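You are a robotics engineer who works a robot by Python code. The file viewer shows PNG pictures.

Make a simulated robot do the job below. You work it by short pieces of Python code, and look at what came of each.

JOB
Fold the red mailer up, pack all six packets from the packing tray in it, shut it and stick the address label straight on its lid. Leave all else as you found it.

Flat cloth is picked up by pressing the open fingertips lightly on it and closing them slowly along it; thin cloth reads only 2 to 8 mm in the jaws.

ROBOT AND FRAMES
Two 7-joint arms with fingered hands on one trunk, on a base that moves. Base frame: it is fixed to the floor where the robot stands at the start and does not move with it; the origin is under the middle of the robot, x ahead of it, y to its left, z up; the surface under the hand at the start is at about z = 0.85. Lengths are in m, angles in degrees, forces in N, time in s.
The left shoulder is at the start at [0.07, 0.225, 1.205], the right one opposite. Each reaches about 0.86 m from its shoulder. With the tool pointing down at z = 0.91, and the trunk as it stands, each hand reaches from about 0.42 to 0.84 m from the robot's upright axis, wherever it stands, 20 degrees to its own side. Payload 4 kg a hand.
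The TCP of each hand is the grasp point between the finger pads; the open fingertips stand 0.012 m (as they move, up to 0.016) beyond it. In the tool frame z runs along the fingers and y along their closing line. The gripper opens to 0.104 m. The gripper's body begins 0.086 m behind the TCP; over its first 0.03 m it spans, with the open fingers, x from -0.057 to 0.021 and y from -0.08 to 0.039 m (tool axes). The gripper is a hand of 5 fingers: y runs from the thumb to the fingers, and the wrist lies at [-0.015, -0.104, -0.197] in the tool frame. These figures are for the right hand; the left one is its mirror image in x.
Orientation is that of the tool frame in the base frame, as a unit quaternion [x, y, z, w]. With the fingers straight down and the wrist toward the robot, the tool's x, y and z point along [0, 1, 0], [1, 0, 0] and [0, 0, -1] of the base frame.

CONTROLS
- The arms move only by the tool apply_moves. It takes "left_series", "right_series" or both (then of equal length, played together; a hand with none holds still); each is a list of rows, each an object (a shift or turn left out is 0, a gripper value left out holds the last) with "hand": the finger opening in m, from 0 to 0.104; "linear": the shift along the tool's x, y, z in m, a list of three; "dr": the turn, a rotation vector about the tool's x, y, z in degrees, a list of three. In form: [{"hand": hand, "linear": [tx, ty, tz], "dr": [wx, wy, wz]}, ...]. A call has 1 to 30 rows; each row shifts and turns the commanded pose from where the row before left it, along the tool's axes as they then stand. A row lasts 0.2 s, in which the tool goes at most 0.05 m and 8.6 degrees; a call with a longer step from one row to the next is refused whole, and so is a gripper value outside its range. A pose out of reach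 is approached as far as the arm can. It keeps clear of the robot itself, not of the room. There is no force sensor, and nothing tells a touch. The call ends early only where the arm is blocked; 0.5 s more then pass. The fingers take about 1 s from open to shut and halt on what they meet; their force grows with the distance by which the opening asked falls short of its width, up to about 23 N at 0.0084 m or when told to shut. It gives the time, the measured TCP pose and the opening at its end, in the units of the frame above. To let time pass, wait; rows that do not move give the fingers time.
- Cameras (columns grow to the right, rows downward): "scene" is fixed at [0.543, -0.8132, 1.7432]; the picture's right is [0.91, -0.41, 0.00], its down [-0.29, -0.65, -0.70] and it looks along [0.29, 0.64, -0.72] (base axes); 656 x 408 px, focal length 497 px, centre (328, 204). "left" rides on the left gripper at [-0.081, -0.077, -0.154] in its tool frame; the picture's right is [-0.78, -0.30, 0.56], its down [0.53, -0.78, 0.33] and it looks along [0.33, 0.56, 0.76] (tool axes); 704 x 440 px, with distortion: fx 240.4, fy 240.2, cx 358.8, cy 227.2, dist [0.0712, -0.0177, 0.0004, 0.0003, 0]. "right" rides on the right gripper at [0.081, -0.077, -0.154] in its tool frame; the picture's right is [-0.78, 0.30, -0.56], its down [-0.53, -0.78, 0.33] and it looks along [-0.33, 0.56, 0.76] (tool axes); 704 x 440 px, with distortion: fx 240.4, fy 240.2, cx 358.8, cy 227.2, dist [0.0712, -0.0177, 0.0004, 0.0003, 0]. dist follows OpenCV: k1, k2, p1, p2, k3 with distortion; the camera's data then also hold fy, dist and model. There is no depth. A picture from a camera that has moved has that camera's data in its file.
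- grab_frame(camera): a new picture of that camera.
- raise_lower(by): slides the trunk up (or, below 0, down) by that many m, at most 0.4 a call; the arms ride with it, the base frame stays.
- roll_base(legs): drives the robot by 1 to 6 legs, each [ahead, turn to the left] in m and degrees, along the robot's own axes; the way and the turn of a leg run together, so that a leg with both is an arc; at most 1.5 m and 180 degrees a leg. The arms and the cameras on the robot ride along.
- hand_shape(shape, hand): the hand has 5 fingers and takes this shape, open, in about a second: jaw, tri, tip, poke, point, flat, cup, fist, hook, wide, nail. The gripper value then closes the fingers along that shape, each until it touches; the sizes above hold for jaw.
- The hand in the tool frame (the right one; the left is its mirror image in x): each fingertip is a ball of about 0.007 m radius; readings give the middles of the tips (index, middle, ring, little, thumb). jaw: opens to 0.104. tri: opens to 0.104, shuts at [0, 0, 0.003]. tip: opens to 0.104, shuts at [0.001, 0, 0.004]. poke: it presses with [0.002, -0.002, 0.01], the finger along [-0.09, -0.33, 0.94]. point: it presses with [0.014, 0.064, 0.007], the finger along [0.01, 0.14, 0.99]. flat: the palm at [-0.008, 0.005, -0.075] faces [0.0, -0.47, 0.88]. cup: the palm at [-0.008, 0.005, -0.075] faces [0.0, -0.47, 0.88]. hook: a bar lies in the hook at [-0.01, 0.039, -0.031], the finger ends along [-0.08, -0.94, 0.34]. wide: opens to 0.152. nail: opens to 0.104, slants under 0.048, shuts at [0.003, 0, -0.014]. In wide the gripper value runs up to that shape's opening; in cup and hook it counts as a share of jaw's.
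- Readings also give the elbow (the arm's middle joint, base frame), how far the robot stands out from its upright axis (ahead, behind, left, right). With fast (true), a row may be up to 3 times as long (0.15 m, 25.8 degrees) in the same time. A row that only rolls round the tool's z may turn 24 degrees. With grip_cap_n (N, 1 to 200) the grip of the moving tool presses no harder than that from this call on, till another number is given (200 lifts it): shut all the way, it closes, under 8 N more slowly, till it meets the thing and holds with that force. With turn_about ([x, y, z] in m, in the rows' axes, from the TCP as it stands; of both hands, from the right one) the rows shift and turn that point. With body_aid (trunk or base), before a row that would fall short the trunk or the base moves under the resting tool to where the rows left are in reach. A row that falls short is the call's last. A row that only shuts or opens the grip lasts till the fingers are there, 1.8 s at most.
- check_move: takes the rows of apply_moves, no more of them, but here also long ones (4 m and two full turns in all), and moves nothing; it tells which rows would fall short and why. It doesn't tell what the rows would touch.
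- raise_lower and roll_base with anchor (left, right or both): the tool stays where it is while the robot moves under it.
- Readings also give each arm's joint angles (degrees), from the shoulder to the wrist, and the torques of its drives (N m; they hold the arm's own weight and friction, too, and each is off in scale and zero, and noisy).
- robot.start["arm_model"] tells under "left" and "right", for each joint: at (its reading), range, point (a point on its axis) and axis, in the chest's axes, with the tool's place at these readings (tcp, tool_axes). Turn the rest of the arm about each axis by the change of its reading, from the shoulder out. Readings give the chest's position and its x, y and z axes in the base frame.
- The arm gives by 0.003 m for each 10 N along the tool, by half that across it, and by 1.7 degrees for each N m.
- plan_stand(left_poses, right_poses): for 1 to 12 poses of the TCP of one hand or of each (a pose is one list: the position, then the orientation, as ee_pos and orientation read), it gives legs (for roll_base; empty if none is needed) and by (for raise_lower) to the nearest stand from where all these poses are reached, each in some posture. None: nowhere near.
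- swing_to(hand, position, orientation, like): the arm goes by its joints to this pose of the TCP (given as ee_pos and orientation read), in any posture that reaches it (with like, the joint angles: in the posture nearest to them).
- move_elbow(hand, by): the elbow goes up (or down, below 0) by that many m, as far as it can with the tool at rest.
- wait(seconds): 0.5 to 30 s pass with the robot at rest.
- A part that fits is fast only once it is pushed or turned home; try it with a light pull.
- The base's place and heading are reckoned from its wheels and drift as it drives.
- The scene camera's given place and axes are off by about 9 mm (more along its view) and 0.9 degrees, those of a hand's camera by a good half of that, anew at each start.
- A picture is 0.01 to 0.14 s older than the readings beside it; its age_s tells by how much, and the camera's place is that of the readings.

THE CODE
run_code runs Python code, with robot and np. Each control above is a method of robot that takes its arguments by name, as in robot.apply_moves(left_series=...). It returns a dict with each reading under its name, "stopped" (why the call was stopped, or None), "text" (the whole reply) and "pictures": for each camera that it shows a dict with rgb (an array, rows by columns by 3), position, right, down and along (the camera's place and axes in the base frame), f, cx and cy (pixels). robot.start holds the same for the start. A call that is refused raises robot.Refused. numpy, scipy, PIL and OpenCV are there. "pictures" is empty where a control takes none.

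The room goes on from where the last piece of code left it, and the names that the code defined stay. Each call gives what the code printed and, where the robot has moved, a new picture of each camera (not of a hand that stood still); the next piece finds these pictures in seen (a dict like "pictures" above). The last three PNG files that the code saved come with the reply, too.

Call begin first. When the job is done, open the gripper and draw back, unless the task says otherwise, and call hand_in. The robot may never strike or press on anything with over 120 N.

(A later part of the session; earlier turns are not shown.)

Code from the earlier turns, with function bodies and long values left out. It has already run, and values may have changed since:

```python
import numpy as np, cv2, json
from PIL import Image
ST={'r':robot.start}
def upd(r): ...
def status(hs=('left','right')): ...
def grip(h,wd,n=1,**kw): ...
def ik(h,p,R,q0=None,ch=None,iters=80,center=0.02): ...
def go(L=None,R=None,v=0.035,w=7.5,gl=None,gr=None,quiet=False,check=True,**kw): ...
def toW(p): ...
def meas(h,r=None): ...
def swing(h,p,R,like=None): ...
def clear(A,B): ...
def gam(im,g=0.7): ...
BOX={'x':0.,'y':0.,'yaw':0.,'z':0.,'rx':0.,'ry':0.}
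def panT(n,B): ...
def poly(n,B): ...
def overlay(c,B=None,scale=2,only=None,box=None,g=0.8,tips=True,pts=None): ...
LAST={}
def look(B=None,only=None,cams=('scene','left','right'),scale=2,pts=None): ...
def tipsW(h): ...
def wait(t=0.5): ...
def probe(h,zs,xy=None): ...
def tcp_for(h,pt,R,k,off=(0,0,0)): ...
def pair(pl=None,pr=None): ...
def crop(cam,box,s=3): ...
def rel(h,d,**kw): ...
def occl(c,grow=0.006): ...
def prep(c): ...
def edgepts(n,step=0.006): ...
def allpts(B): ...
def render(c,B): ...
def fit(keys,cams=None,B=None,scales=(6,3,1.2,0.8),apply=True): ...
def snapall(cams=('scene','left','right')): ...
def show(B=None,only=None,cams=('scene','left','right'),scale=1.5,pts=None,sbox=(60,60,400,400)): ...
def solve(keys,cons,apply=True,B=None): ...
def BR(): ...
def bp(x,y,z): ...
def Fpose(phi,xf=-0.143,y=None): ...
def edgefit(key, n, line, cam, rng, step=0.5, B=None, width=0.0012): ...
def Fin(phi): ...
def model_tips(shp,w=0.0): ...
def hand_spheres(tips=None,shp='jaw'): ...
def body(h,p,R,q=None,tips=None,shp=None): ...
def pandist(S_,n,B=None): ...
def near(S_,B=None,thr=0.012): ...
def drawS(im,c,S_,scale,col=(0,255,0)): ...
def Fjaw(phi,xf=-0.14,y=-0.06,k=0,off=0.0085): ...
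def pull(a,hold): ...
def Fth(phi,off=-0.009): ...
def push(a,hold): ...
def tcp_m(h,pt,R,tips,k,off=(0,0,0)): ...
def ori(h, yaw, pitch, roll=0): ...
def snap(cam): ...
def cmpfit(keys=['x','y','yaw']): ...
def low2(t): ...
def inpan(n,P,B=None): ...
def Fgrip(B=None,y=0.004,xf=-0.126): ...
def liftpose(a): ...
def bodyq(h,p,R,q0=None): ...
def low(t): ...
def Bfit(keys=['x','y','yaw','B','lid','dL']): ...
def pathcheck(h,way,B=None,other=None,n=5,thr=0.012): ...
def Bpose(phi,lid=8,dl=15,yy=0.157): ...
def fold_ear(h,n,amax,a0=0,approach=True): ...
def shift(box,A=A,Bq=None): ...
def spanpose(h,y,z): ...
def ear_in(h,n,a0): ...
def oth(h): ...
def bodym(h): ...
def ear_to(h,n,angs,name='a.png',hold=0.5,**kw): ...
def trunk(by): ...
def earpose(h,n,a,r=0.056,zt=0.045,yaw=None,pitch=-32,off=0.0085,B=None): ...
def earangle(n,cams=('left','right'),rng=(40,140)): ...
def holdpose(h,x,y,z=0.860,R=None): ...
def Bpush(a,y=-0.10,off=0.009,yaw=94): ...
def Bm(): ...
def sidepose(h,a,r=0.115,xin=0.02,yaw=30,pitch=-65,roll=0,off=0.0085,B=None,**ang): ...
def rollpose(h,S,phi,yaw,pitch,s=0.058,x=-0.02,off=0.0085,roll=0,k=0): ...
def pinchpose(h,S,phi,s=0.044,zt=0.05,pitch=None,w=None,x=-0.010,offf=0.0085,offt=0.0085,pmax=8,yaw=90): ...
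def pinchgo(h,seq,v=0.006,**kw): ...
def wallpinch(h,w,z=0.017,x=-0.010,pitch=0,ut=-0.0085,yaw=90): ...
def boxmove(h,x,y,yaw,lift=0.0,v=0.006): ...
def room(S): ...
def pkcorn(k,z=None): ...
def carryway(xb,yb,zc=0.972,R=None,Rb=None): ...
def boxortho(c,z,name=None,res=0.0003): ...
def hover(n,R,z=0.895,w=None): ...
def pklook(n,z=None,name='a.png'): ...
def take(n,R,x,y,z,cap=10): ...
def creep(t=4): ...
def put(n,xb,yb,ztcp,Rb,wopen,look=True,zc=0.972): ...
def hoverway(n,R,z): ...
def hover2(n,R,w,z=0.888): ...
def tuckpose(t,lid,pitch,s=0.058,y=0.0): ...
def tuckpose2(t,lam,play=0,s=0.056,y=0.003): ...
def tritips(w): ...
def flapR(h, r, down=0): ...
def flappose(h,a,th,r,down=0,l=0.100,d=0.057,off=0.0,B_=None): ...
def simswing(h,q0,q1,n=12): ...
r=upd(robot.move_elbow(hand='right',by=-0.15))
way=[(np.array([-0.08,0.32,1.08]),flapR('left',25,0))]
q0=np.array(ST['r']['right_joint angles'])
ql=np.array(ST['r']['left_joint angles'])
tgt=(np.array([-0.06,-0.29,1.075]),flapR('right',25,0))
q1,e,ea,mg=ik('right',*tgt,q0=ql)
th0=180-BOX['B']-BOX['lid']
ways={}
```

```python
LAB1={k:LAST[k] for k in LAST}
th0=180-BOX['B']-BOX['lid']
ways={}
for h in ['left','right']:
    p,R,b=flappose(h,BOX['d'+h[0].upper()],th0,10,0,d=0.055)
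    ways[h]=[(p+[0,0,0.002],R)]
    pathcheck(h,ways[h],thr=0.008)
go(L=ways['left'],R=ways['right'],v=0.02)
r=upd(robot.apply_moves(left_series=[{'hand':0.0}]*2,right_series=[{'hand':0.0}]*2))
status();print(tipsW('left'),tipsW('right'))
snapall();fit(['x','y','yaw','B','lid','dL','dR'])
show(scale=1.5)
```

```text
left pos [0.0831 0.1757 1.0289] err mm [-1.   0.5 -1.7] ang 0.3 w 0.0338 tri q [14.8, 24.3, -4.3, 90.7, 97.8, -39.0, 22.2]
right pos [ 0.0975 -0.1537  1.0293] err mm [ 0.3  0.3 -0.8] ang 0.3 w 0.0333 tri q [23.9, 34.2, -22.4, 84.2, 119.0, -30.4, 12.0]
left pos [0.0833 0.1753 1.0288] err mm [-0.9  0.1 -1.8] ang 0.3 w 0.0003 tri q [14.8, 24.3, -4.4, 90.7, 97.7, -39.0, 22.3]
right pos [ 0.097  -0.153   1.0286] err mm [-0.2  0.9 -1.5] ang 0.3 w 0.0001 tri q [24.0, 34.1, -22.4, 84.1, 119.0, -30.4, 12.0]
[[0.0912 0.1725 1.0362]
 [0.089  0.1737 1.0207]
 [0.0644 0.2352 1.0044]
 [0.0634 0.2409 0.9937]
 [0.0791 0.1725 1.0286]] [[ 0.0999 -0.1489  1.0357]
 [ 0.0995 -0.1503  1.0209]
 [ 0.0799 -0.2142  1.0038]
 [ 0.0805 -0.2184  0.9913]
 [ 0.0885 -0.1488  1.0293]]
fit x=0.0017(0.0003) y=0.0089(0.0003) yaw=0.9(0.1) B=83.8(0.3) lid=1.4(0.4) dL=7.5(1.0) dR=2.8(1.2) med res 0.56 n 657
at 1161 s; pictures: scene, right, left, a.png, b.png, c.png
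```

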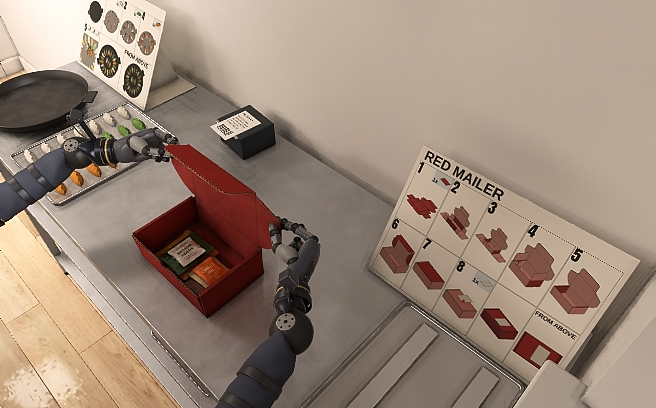

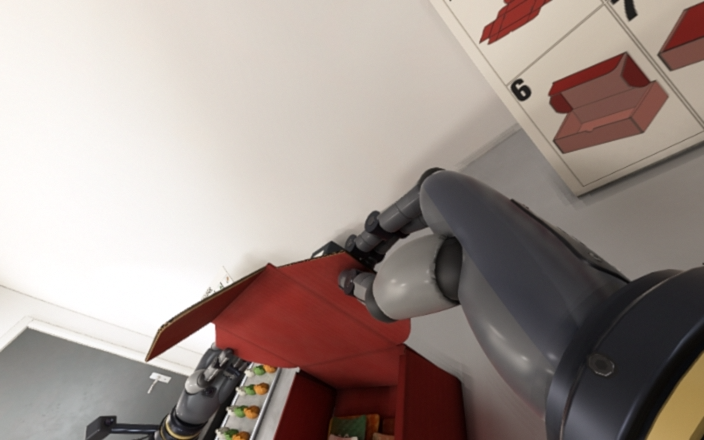

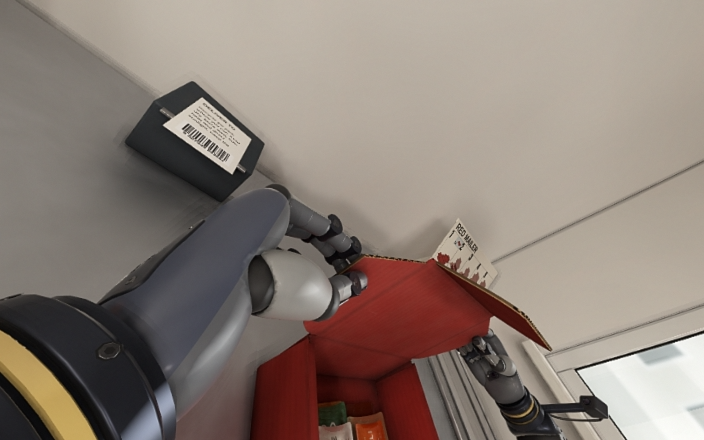

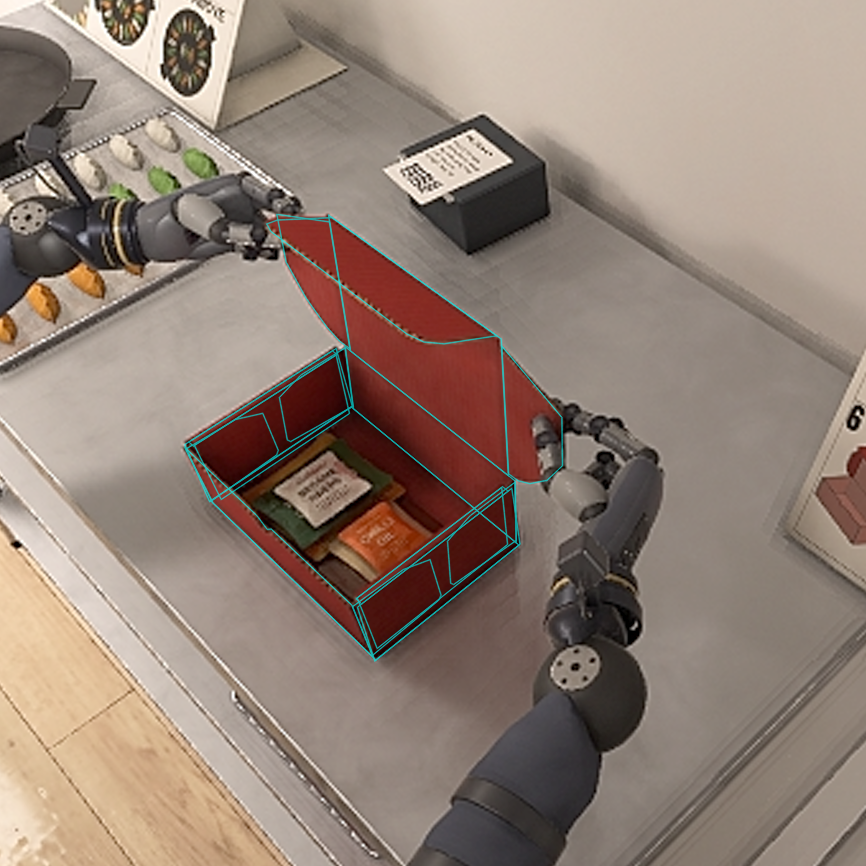

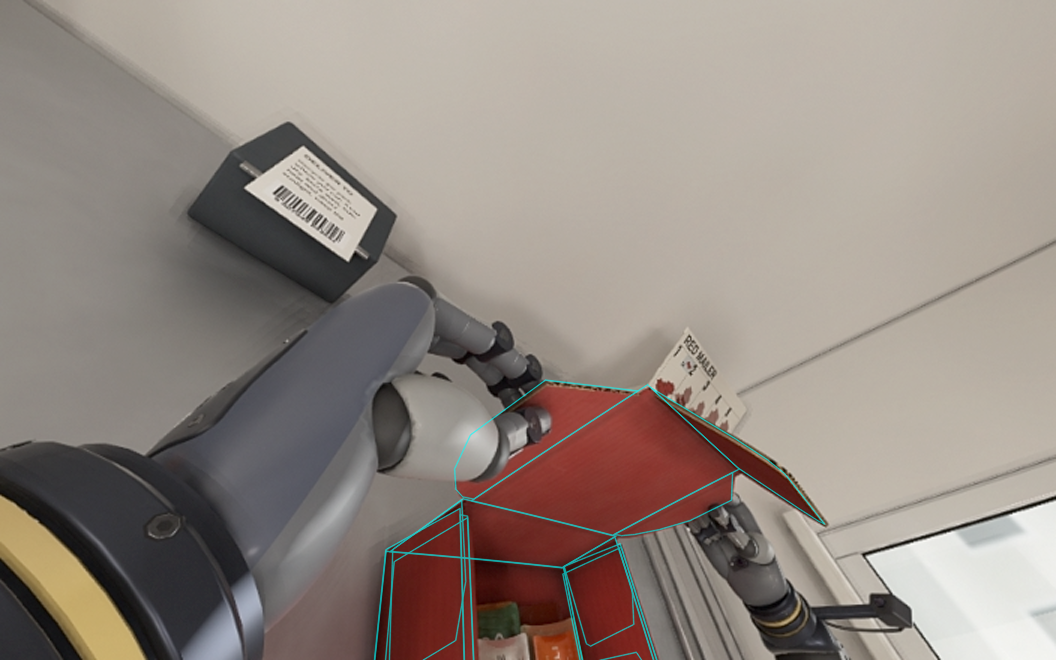

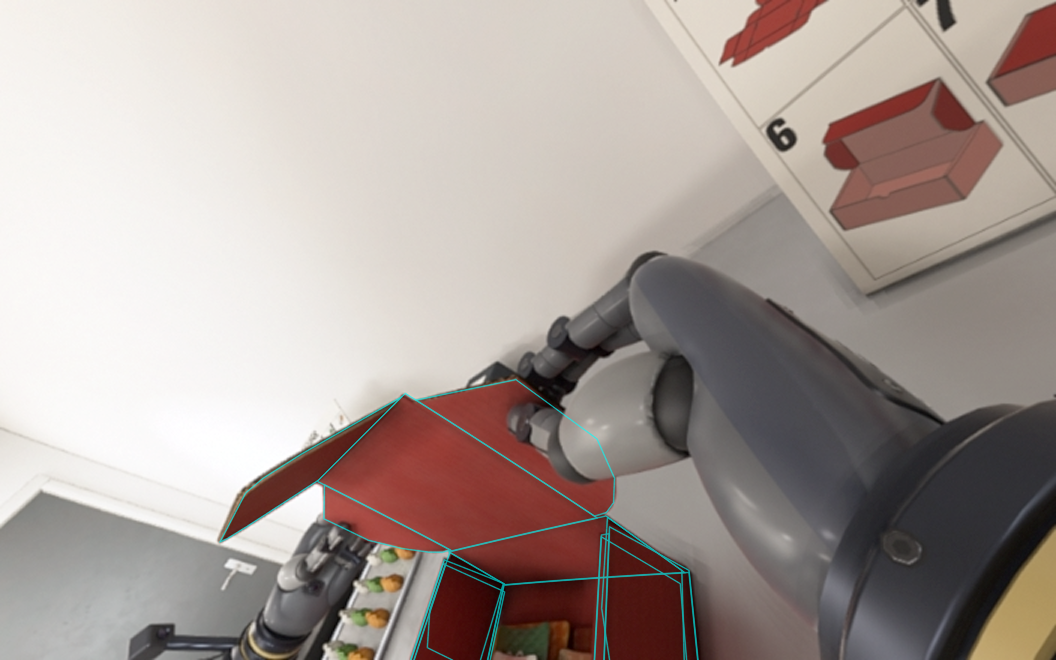

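```python
LAB2={k:LAST[k] for k in LAST}
def pc(h):
    t=tipsW(h);return ((t[0]+t[1])/2+t[4])/2
PG={}
for h in ['left','right']:
    n='d'+h[0].upper();Rp,tp=panT(n,BOX);v=Rp.T@(pc(h)-tp);print(h,v)
    p,R=meas(h);print('  tool',R.T@(pc(h)-p))
    PG[h]=dict(l=v[0]-0.1545,d=abs(v[1])-0.107,off=v[2])
BOX0=dict(BOX)
def fway(h,seq,extra=0.0,dz=0.0015):
    s_=1 if h=='left' else -1;o=[]
    for a,th,r_,dn,Bb in seq:
        p,R,b=flappose(h,a,th,r_,dn,B_=Bb,**PG[h]);o.append((p+[0,-s_*extra,dz],R))
    return o,b
seq=[(14,93,16,0,85),(22,92,22,0,86),(31,91,28,0,87),(40,91,34,0,87)]
wl,b=fway('left',seq,0.0015);wr,b=fway('right',seq,0.0015)
for x,y in zip(wl,wr): print(x[0],y[0])
go(L=wl,R=wr,v=0.01,w=3)
BOX.update(b);snapall();fit(['x','y','yaw','B','lid','dL','dR'])
show(scale=1.5)
```

```text
left [0.2544 0.163  0.0001]
  tool [0.0003 0.0008 0.0027]
right [ 0.2549 -0.1598  0.0005]
  tool [ 0.0002 -0.0035  0.0033]
[0.0729 0.1728 1.0304] [ 0.0785 -0.1493  1.0311]
[0.0621 0.1701 1.0306] [ 0.0681 -0.147   1.0312]
[0.0509 0.1659 1.0305] [ 0.0572 -0.1433  1.0311]
[0.0436 0.1605 1.0306] [ 0.0502 -0.1383  1.0312]
left pos [0.0437 0.1652 1.0289] err mm [ 0.1  4.7 -1.7] ang 0.4 w 0.0003 tri q [-2.0, 8.5, 0.4, 114.0, 41.9, -25.7, 59.9]
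right pos [ 0.05   -0.1439  1.0304] err mm [-0.2 -5.5 -0.8] ang 0.3 w 0.0001 tri q [30.0, 53.5, -58.6, 110.7, 129.5, 30.1, 15.0]
fit x=-0.0098(0.0003) y=0.0158(0.0003) yaw=-2.0(0.2) B=85.1(0.4) lid=1.8(0.5) dL=45.9(0.8) dR=26.6(1.0) med res 0.58 n 481
at 1163 s; pictures: scene, right, left, a.png, b.png, c.png
```

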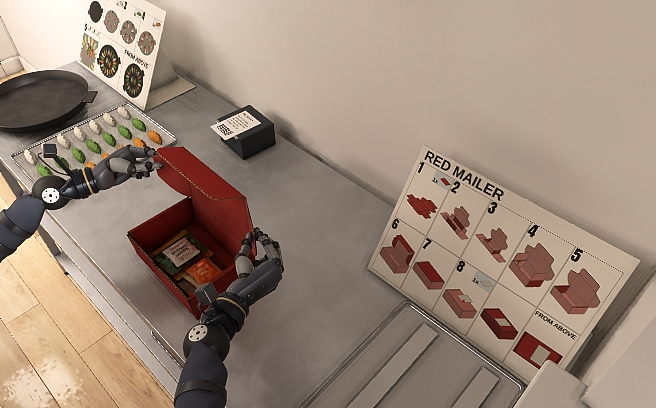

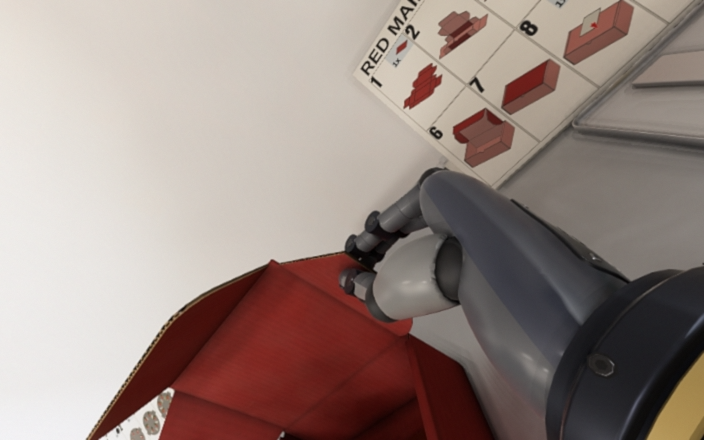

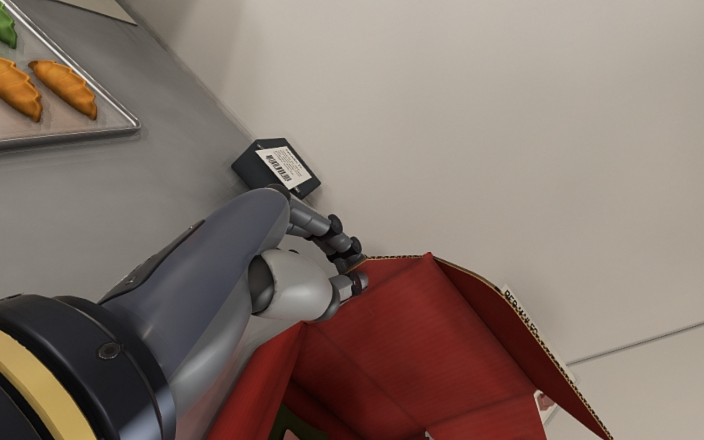

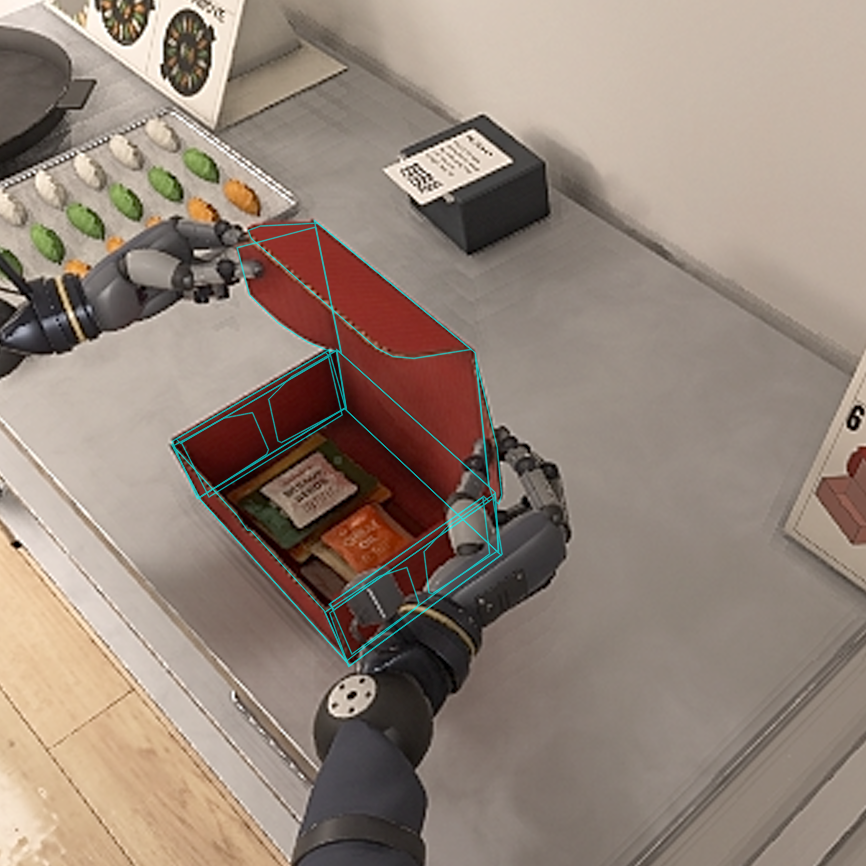

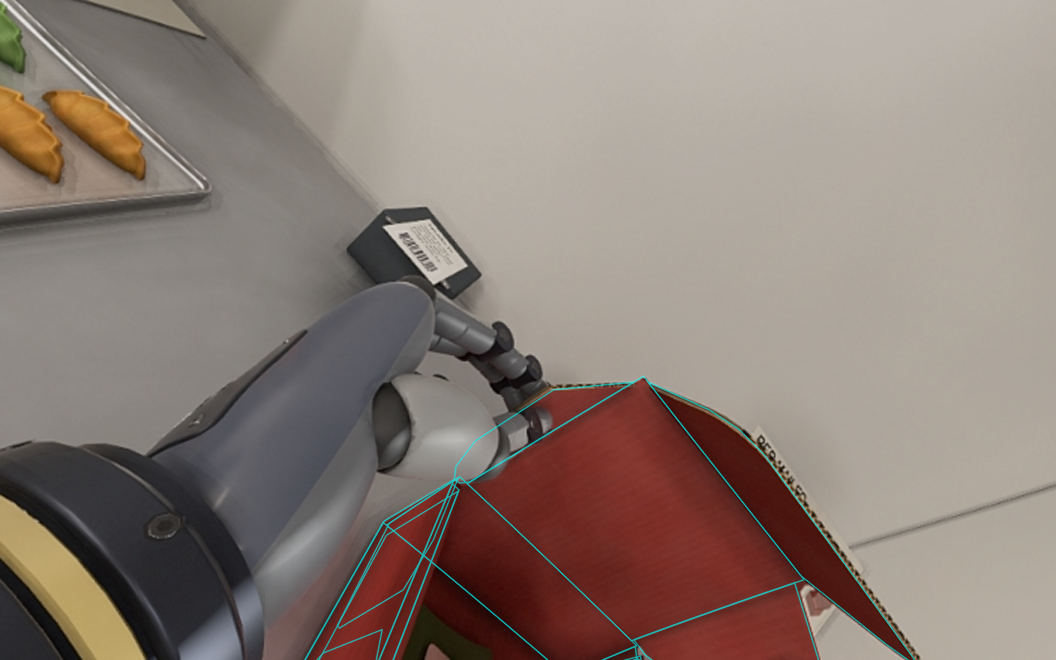

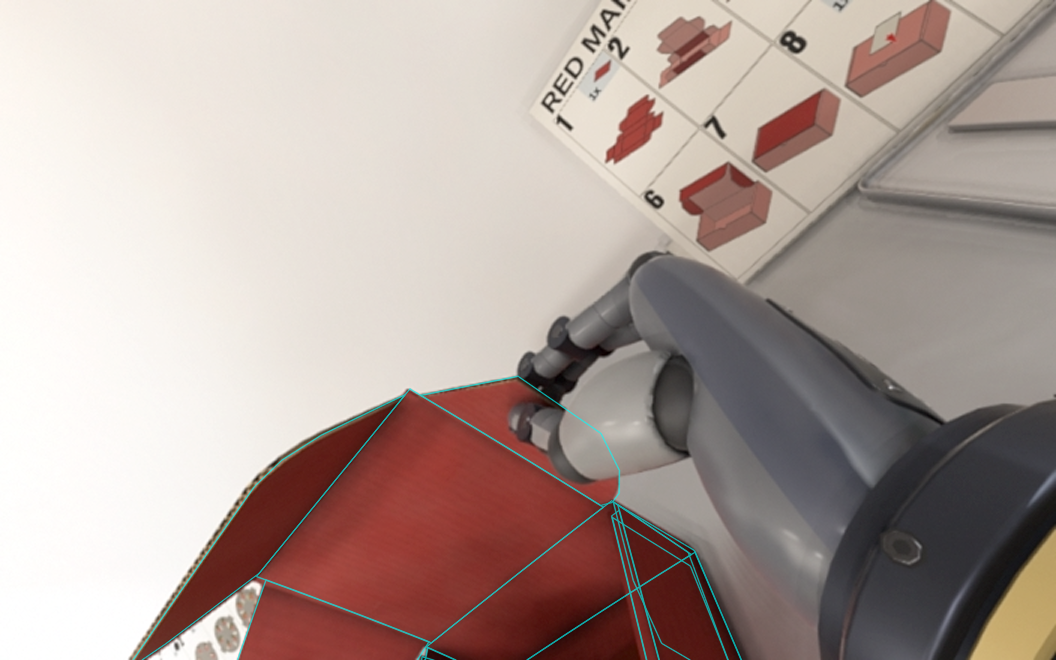

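```python
r=wait(0.5);status()
print(r['text'] if r else ST['r']['text'])
for h in ['left','right']:
    n='d'+h[0].upper();Rp,tp=panT(n,BOX);v=Rp.T@(pc(h)-tp);print(h,v,[np.round(Rp.T@(t-tp),4) for t in tipsW(h)[[0,1,4]]])
snapall()
def crop(c,box,s=4,g=0.7):
    a=LAST[c]['rgb'] if isinstance(c,str) else c['rgb']
    a=(255*(a/255.)**g).astype(np.uint8)
    return Image.fromarray(a).crop(box).resize((int((box[2]-box[0])*s),int((box[3]-box[1])*s)),Image.BICUBIC)
crop('left',(220,230,460,420)).save('a.png');crop('right',(260,230,500,420)).save('b.png');crop('scene',(110,120,310,330),5).save('c.png')
```

```text
left pos [0.0433 0.1653 1.0289] err mm [-0.3  4.8 -1.7] ang 0.4 w 0.0003 tri q [-2.0, 8.5, 0.4, 114.1, 41.8, -25.8, 59.9]
right pos [ 0.0501 -0.1437  1.0304] err mm [-0.1 -5.3 -0.8] ang 0.2 w 0.0001 tri q [30.0, 53.5, -58.6, 110.7, 129.5, 30.1, 15.1]
time_s: 1163.6
left_ee_pos: [0.5558, 0.0887, 1.0289]
left_orientation: [0.194, 0.681, -0.195, 0.679]
left_gripper_width: 0.0003
left_shape: tri
left_fingertips: [[-0.0074, 0.0072, 0.0042], [0.0059, 0.006, 0.0029], [0.0255, -0.0036, -0.0652], [0.0371, -0.0057, -0.071], [-0.0006, -0.0059, 0.002]]
left_joint angles: [-2.0, 8.5, 0.4, 114.1, 41.8, -25.8, 59.9]
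left_joint torques: [4.71, 0.68, -2.4, 5.03, 0.84, 0.32, -0.19]
left_elbow: [0.0524, 0.0086, 0.9174]
right_ee_pos: [0.6818, -0.1935, 1.0304]
right_orientation: [0.543, 0.453, 0.544, -0.452]
right_gripper_width: 0.0001
right_shape: tri
right_fingertips: [[0.0071, 0.0021, 0.0045], [-0.0081, 0.0032, 0.0032], [-0.0251, -0.0044, -0.0656], [-0.0373, -0.0043, -0.0711], [0.0006, -0.0088, 0.0016]]
right_joint angles: [30.0, 53.5, -58.6, 110.7, 129.5, 30.1, 15.1]
right_joint torques: [10.14, 1.78, 3.68, 4.33, -0.87, -1.28, -0.29]
right_elbow: [0.4324, -0.6507, 1.0689]
trunk travel left (down, up): [-0.74, 0.2]
robot x, y, heading: [0.0829, -0.2759, 21.7]
stands out: [0.612, 0.27, 0.327, 0.559]
chest position: [0.0829, -0.2752, 1.2444]
chest axes: [[0.9285, 0.3713, 0.0001], [-0.3713, 0.9285, 0.0004], [0.0, -0.0004, 1.0]]
left [ 0.2538  0.1638 -0.0036] [array([ 0.2608,  0.1616, -0.01  ]), array([ 0.2474,  0.1626, -0.0094]), array([0.2534, 0.1655, 0.0024])]
right [ 0.2552 -0.1594  0.0008] [array([ 0.2625, -0.1582, -0.0042]), array([ 0.2474, -0.1593, -0.0059]), array([ 0.2555, -0.1601,  0.0066])]
at 1164 s; pictures: scene, a.png, b.png, c.png
```

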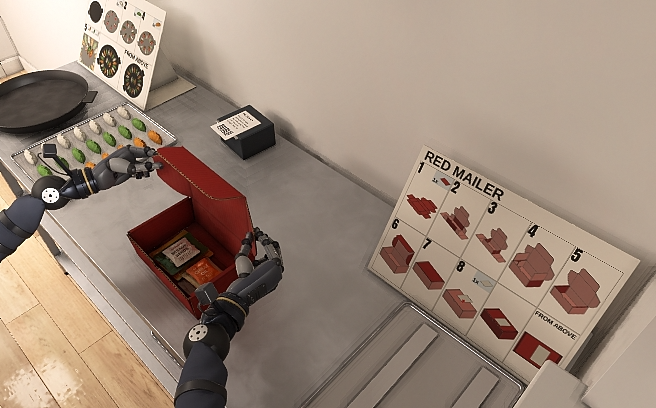

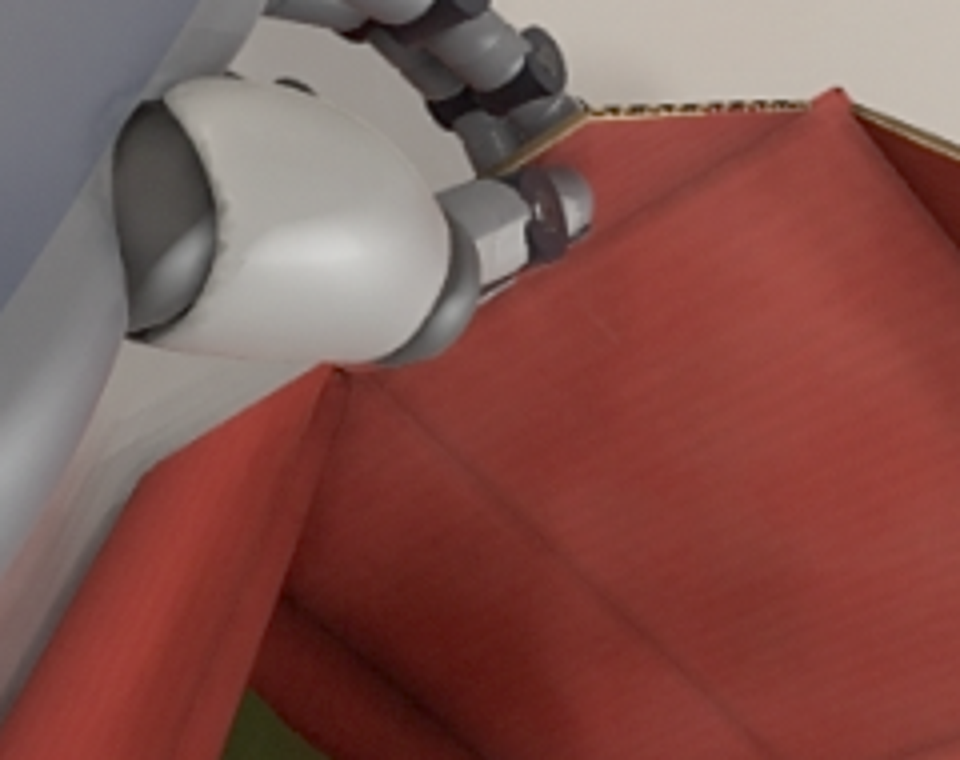

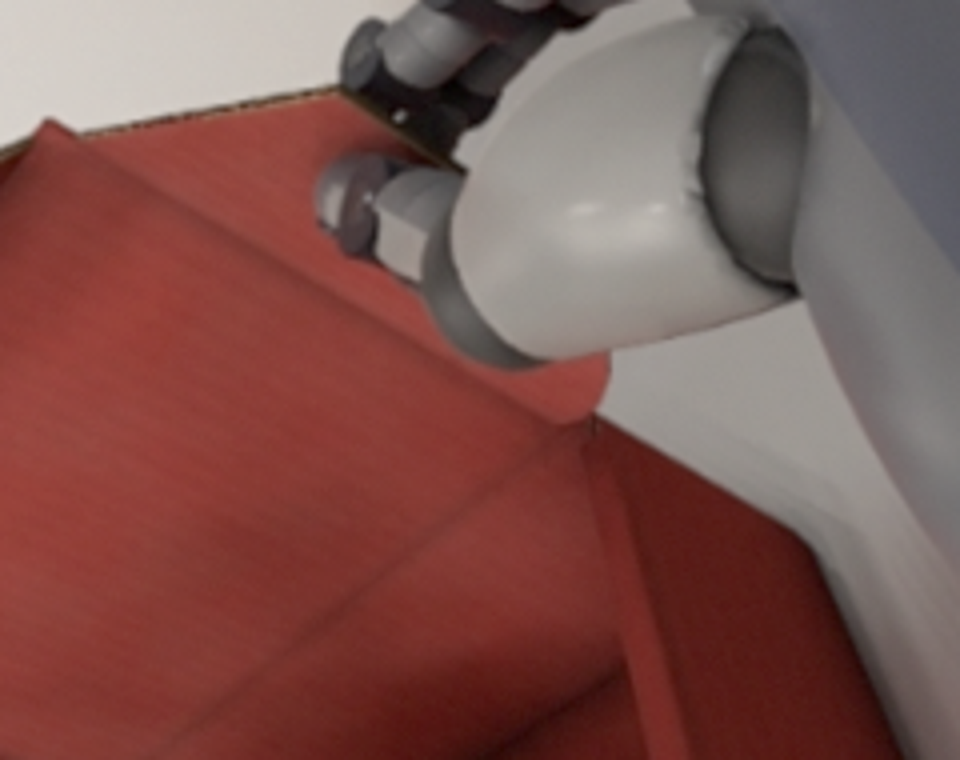

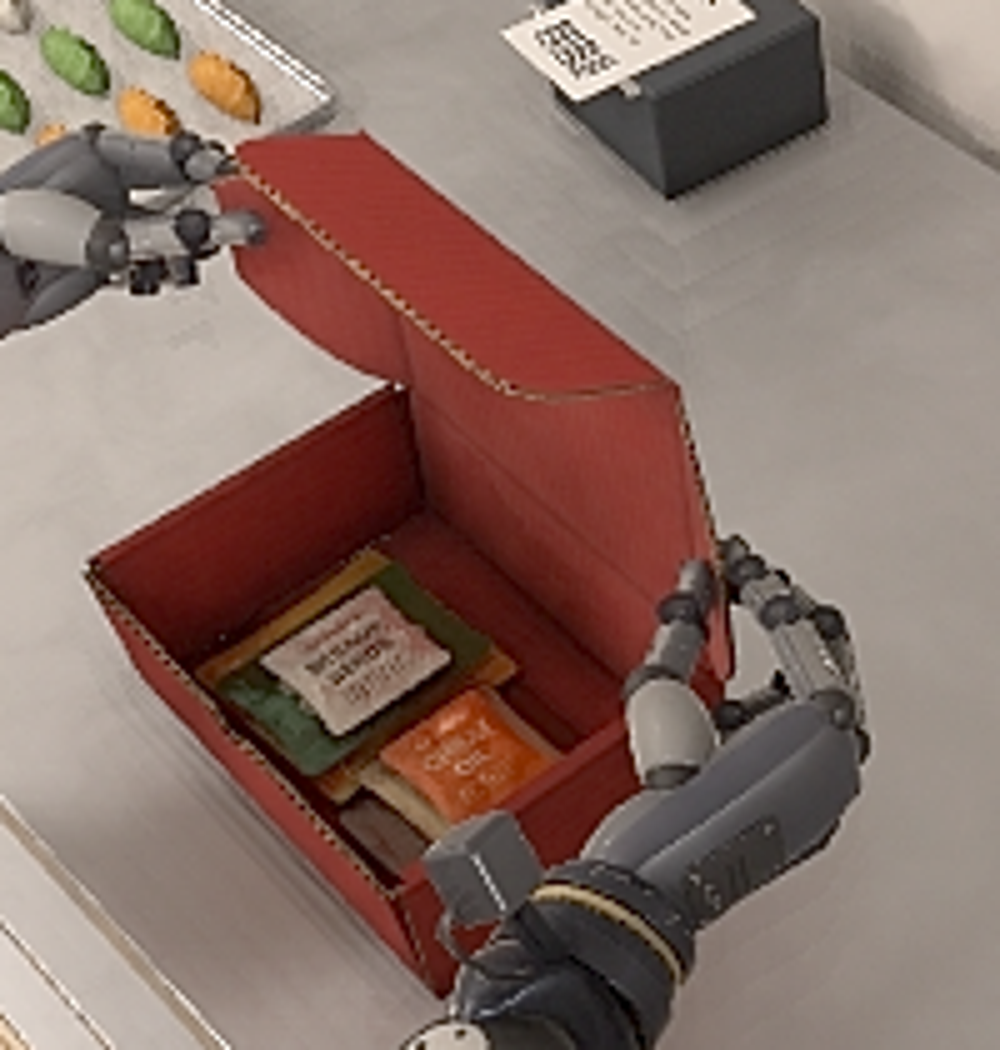

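```python
def fw(h,a,th,r_,dn,Bb,extra=0.0,dz=0.0015,box=None):
    global BOX
    old=dict(BOX);BOX.update({k:(box or BOX0)[k] for k in('x','y','yaw')})
    s_=1 if h=='left' else -1
    p,R,b=flappose(h,a,th,r_,dn,B_=Bb,**PG[h]);BOX.update(old)
    return (p+[0,-s_*extra,dz],R)
def rep():
    for h in ['left','right']:
        n='d'+h[0].upper();Rp,tp=panT(n,BOX);v=Rp.T@(pc(h)-tp);print(h,'pinch in flap',v,'elbow',toW(ST['r'][h+'_elbow']))
    print(room(bodym('right'))[0],'arms clear %.3f'%clear(bodym('left'),bodym('right')),'theta %.1f'%(180-BOX['B']-BOX['lid']))
wl=[fw('left',48,93,36,0,86,0.0015),fw('left',58,93,42,0,86,0.0015)]
wr=[fw('right',48,93,46,0,86,0.0015),fw('right',58,93,55,0,86,0.0015)]
go(L=wl,R=wr,v=0.008,w=3)
BOX.update(dL=60,dR=52,x=-0.003,y=0.012,yaw=0);snapall();fit(['x','y','yaw','B','lid','dL','dR']);rep()
show(scale=1.3)
```

```text
left pos [0.0367 0.1521 1.0306] err mm [-0.3  5.2 -1.6] ang 0.8 w 0.0002 tri q [-5.1, -2.4, -0.2, 117.6, 20.6, -24.3, 68.4]
right pos [ 0.0414 -0.1273  1.0334] err mm [-2.  -2.2  0.7] ang 0.5 w 0.0001 tri q [28.6, 42.1, -62.1, 116.5, 135.2, 63.0, -1.8]
fit x=-0.0062(0.0006) y=0.0169(0.0003) yaw=-0.5(0.2) B=83.4(0.5) lid=2.1(0.5) dL=64.3(0.9) dR=52.0(0.7) med res 0.54 n 382
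left pinch in flap [ 0.2544  0.1625 -0.0022] elbow [-0.4717  0.2236  0.9164]
right pinch in flap [ 0.256  -0.162   0.0012] elbow [-0.3402 -0.426   1.0262]
wall 0.218 sill 0.173 card 0.447 tray 1.000 arms clear 0.250 theta 94.4
at 1165 s; pictures: scene, right, left, a.png, b.png, c.png
```

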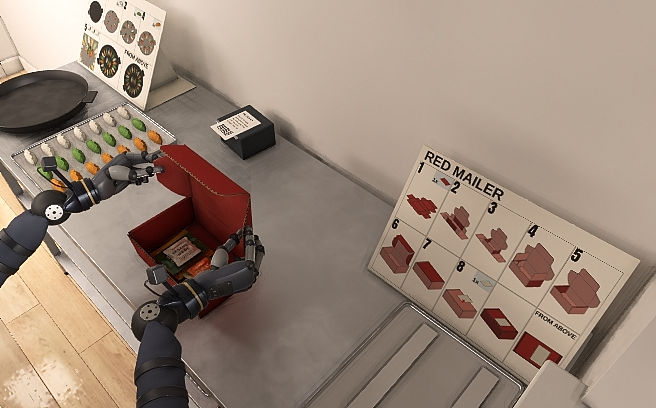

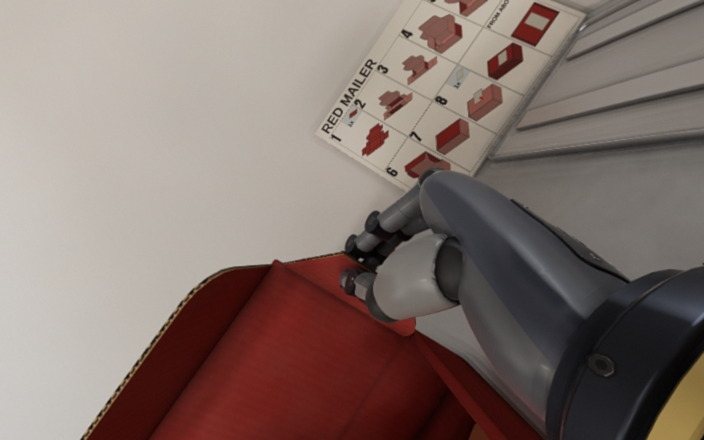

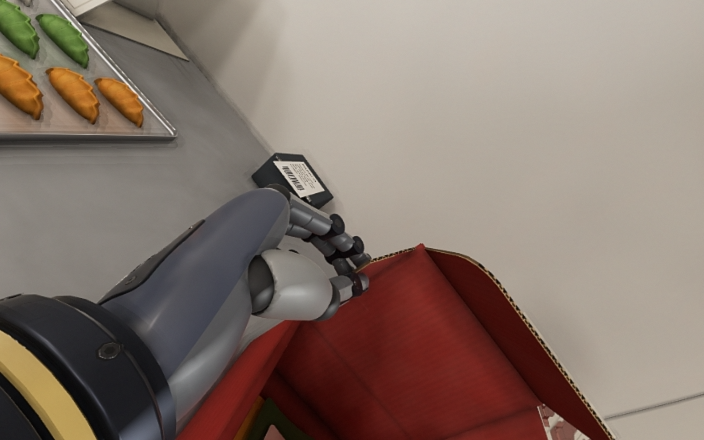

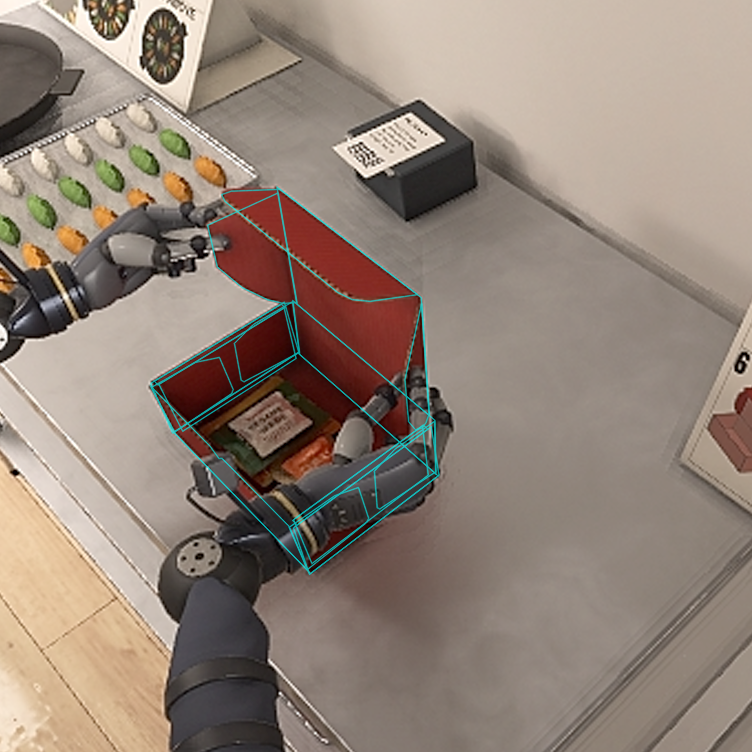

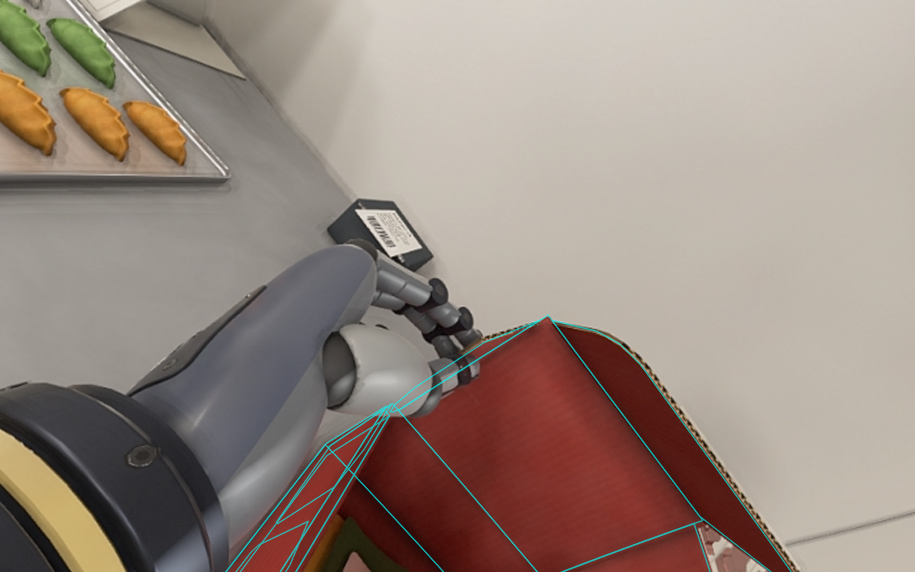

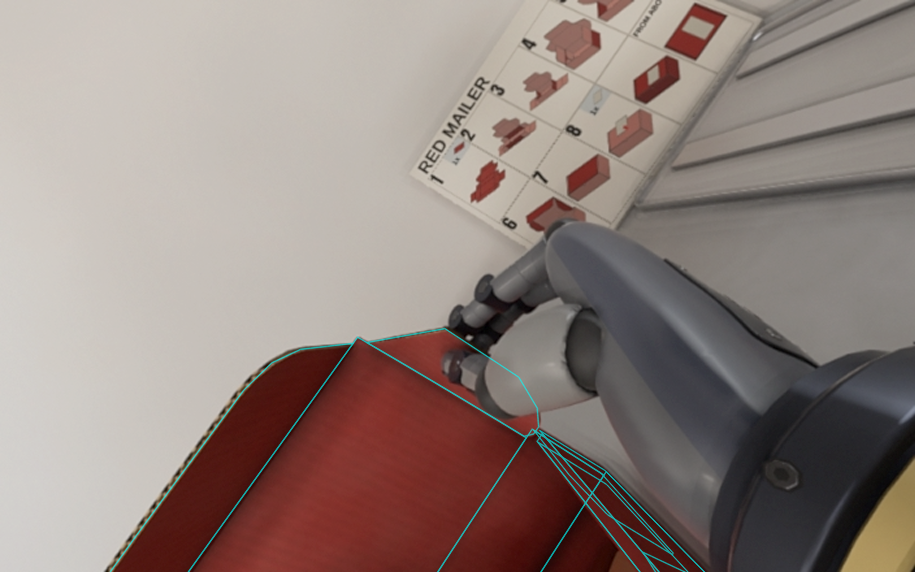

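```python
BX={'x':0.0,'y':0.012,'yaw':0.0}
wl=[fw('left',69,92,50,0,86,0.0015,box=BX),fw('left',80,91,58,0,86,0.0015,box=BX)]
wr=[fw('right',69,92,62,0,86,0.0015,box=BX),fw('right',80,91,68,0,86,0.0015,box=BX)]
go(L=wl,R=wr,v=0.008,w=3)
BOX.update(dL=84,dR=76,x=-0.005,y=0.016,yaw=0);snapall();fit(['x','y','yaw','B','lid','dL','dR','tuck']);rep()
show(scale=1.3)
```

```text
left pos [0.0246 0.1339 1.0297] err mm [-1.2  5.1 -1.1] ang 0.9 w 0.0002 tri q [-1.8, 12.4, -26.0, 118.7, -53.9, -42.4, 147.5]
right pos [ 0.0261 -0.106   1.0332] err mm [-2.4 -2.7  1.8] ang 0.2 w 0.0001 tri q [26.2, 29.0, -62.9, 114.9, 128.2, 81.6, -9.3]
fit x=-0.0039(0.0005) y=0.0139(0.0003) yaw=-0.3(0.2) B=84.7(0.5) lid=3.5(0.6) dL=82.2(0.9) dR=80.1(1.0) tuck=66.0(0.3) med res 0.48 n 427
left pinch in flap [ 0.2552  0.1636 -0.0044] elbow [-0.45    0.2982  0.9199]
right pinch in flap [ 0.2563 -0.1623  0.0014] elbow [-0.3287 -0.3595  0.9817]
wall 0.281 sill 0.243 card 0.476 tray 1.000 arms clear 0.136 theta 91.8
at 1169 s; pictures: scene, right, left, a.png, b.png, c.png
```

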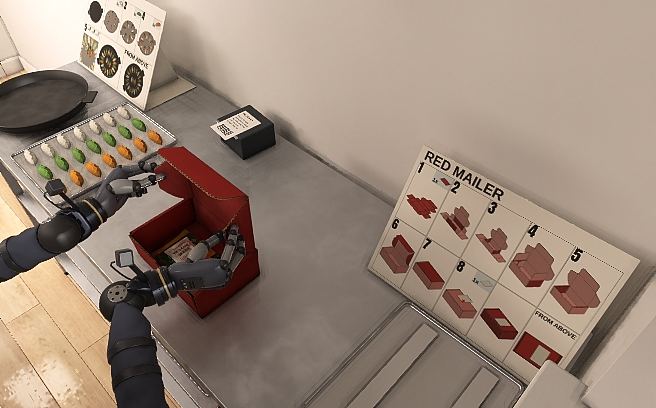

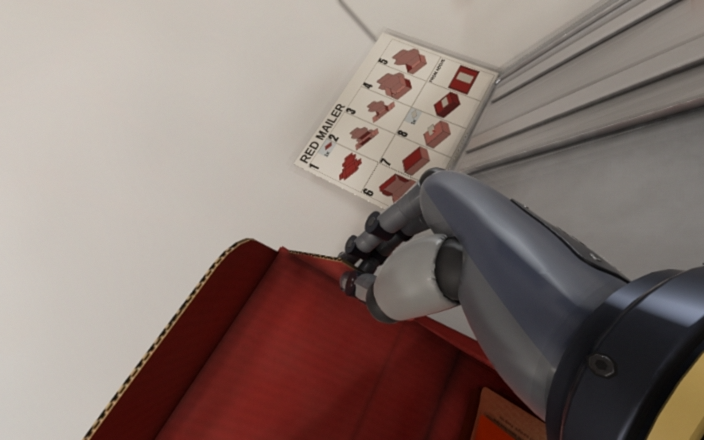

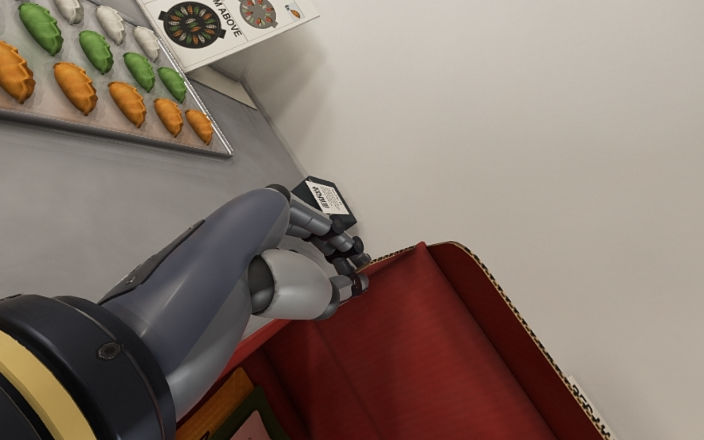

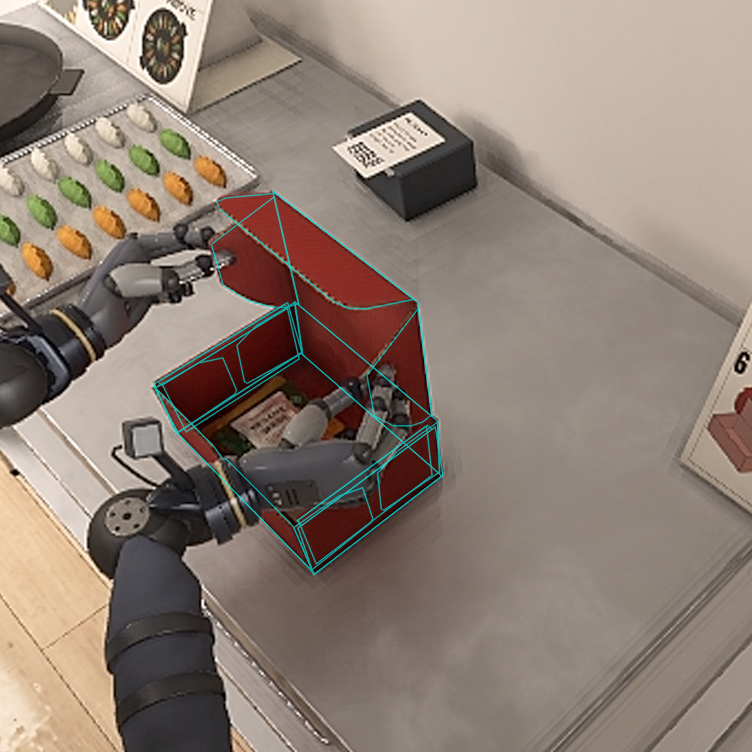

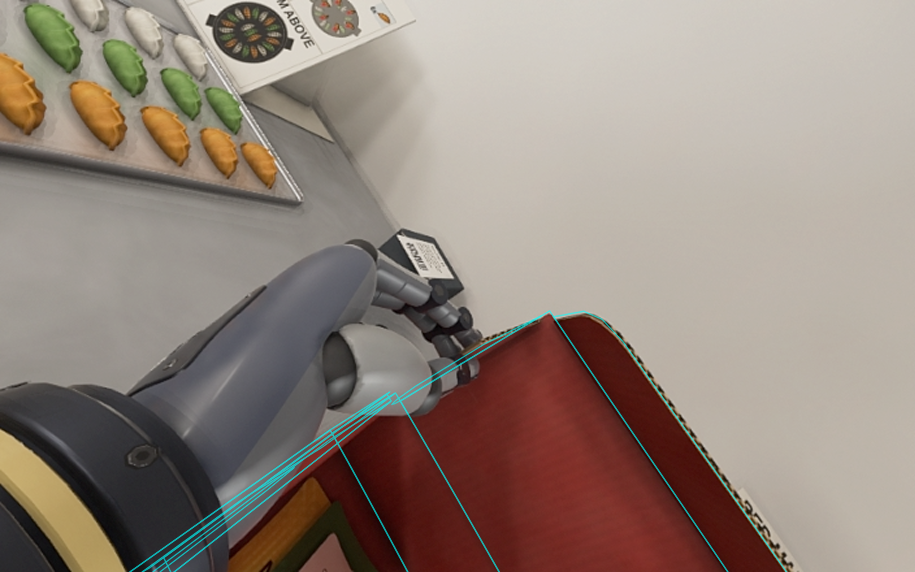

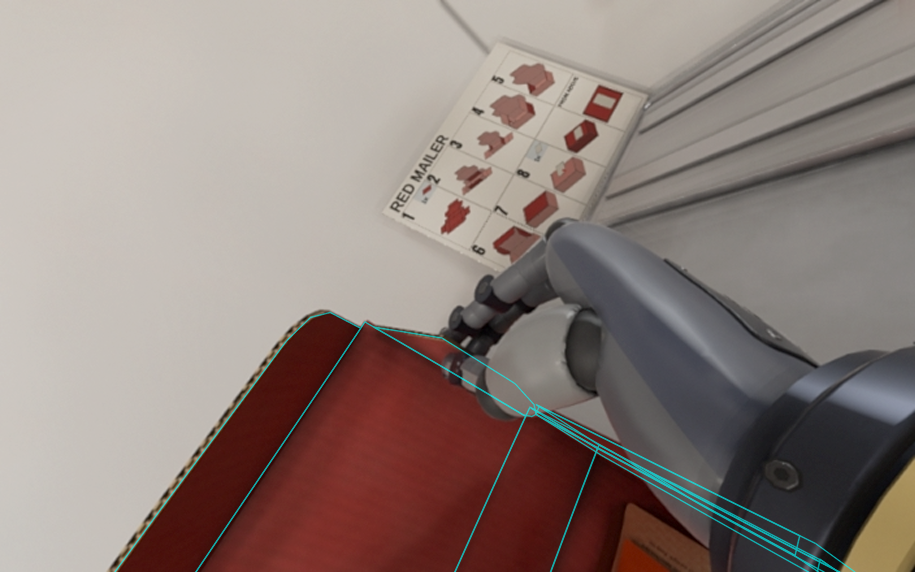

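```python
b=fit(['x','y','z','yaw','rx','ry','B','lid','dL','dR','tuck','SL','SR','F'],apply=False)
print(pc('left'),pc('right'))
crop('left',(140,220,460,440),3.5).save('a.png');crop('right',(240,220,560,440),3.5).save('b.png')
Image.fromarray(overlay(LAST['scene'],b,5,None,box=(100,130,290,330))).save('c.png')
```

```text
fit x=-0.0044(0.0006) y=0.0128(0.0006) z=0.0016(0.0008) yaw=-0.4(0.2) rx=-0.2(0.1) ry=-0.5(0.5) B=84.1(0.6) lid=4.1(0.6) dL=81.9(0.9) dR=81.5(0.9) tuck=67.1(0.5) SL=87.7(0.6) SR=86.8(2.1) F=87.6(1.2) med res 0.27 n 439
[0.0279 0.1328 1.0307] [ 0.0273 -0.1013  1.0319]
at 1169 s; pictures: a.png, b.png, c.png
```

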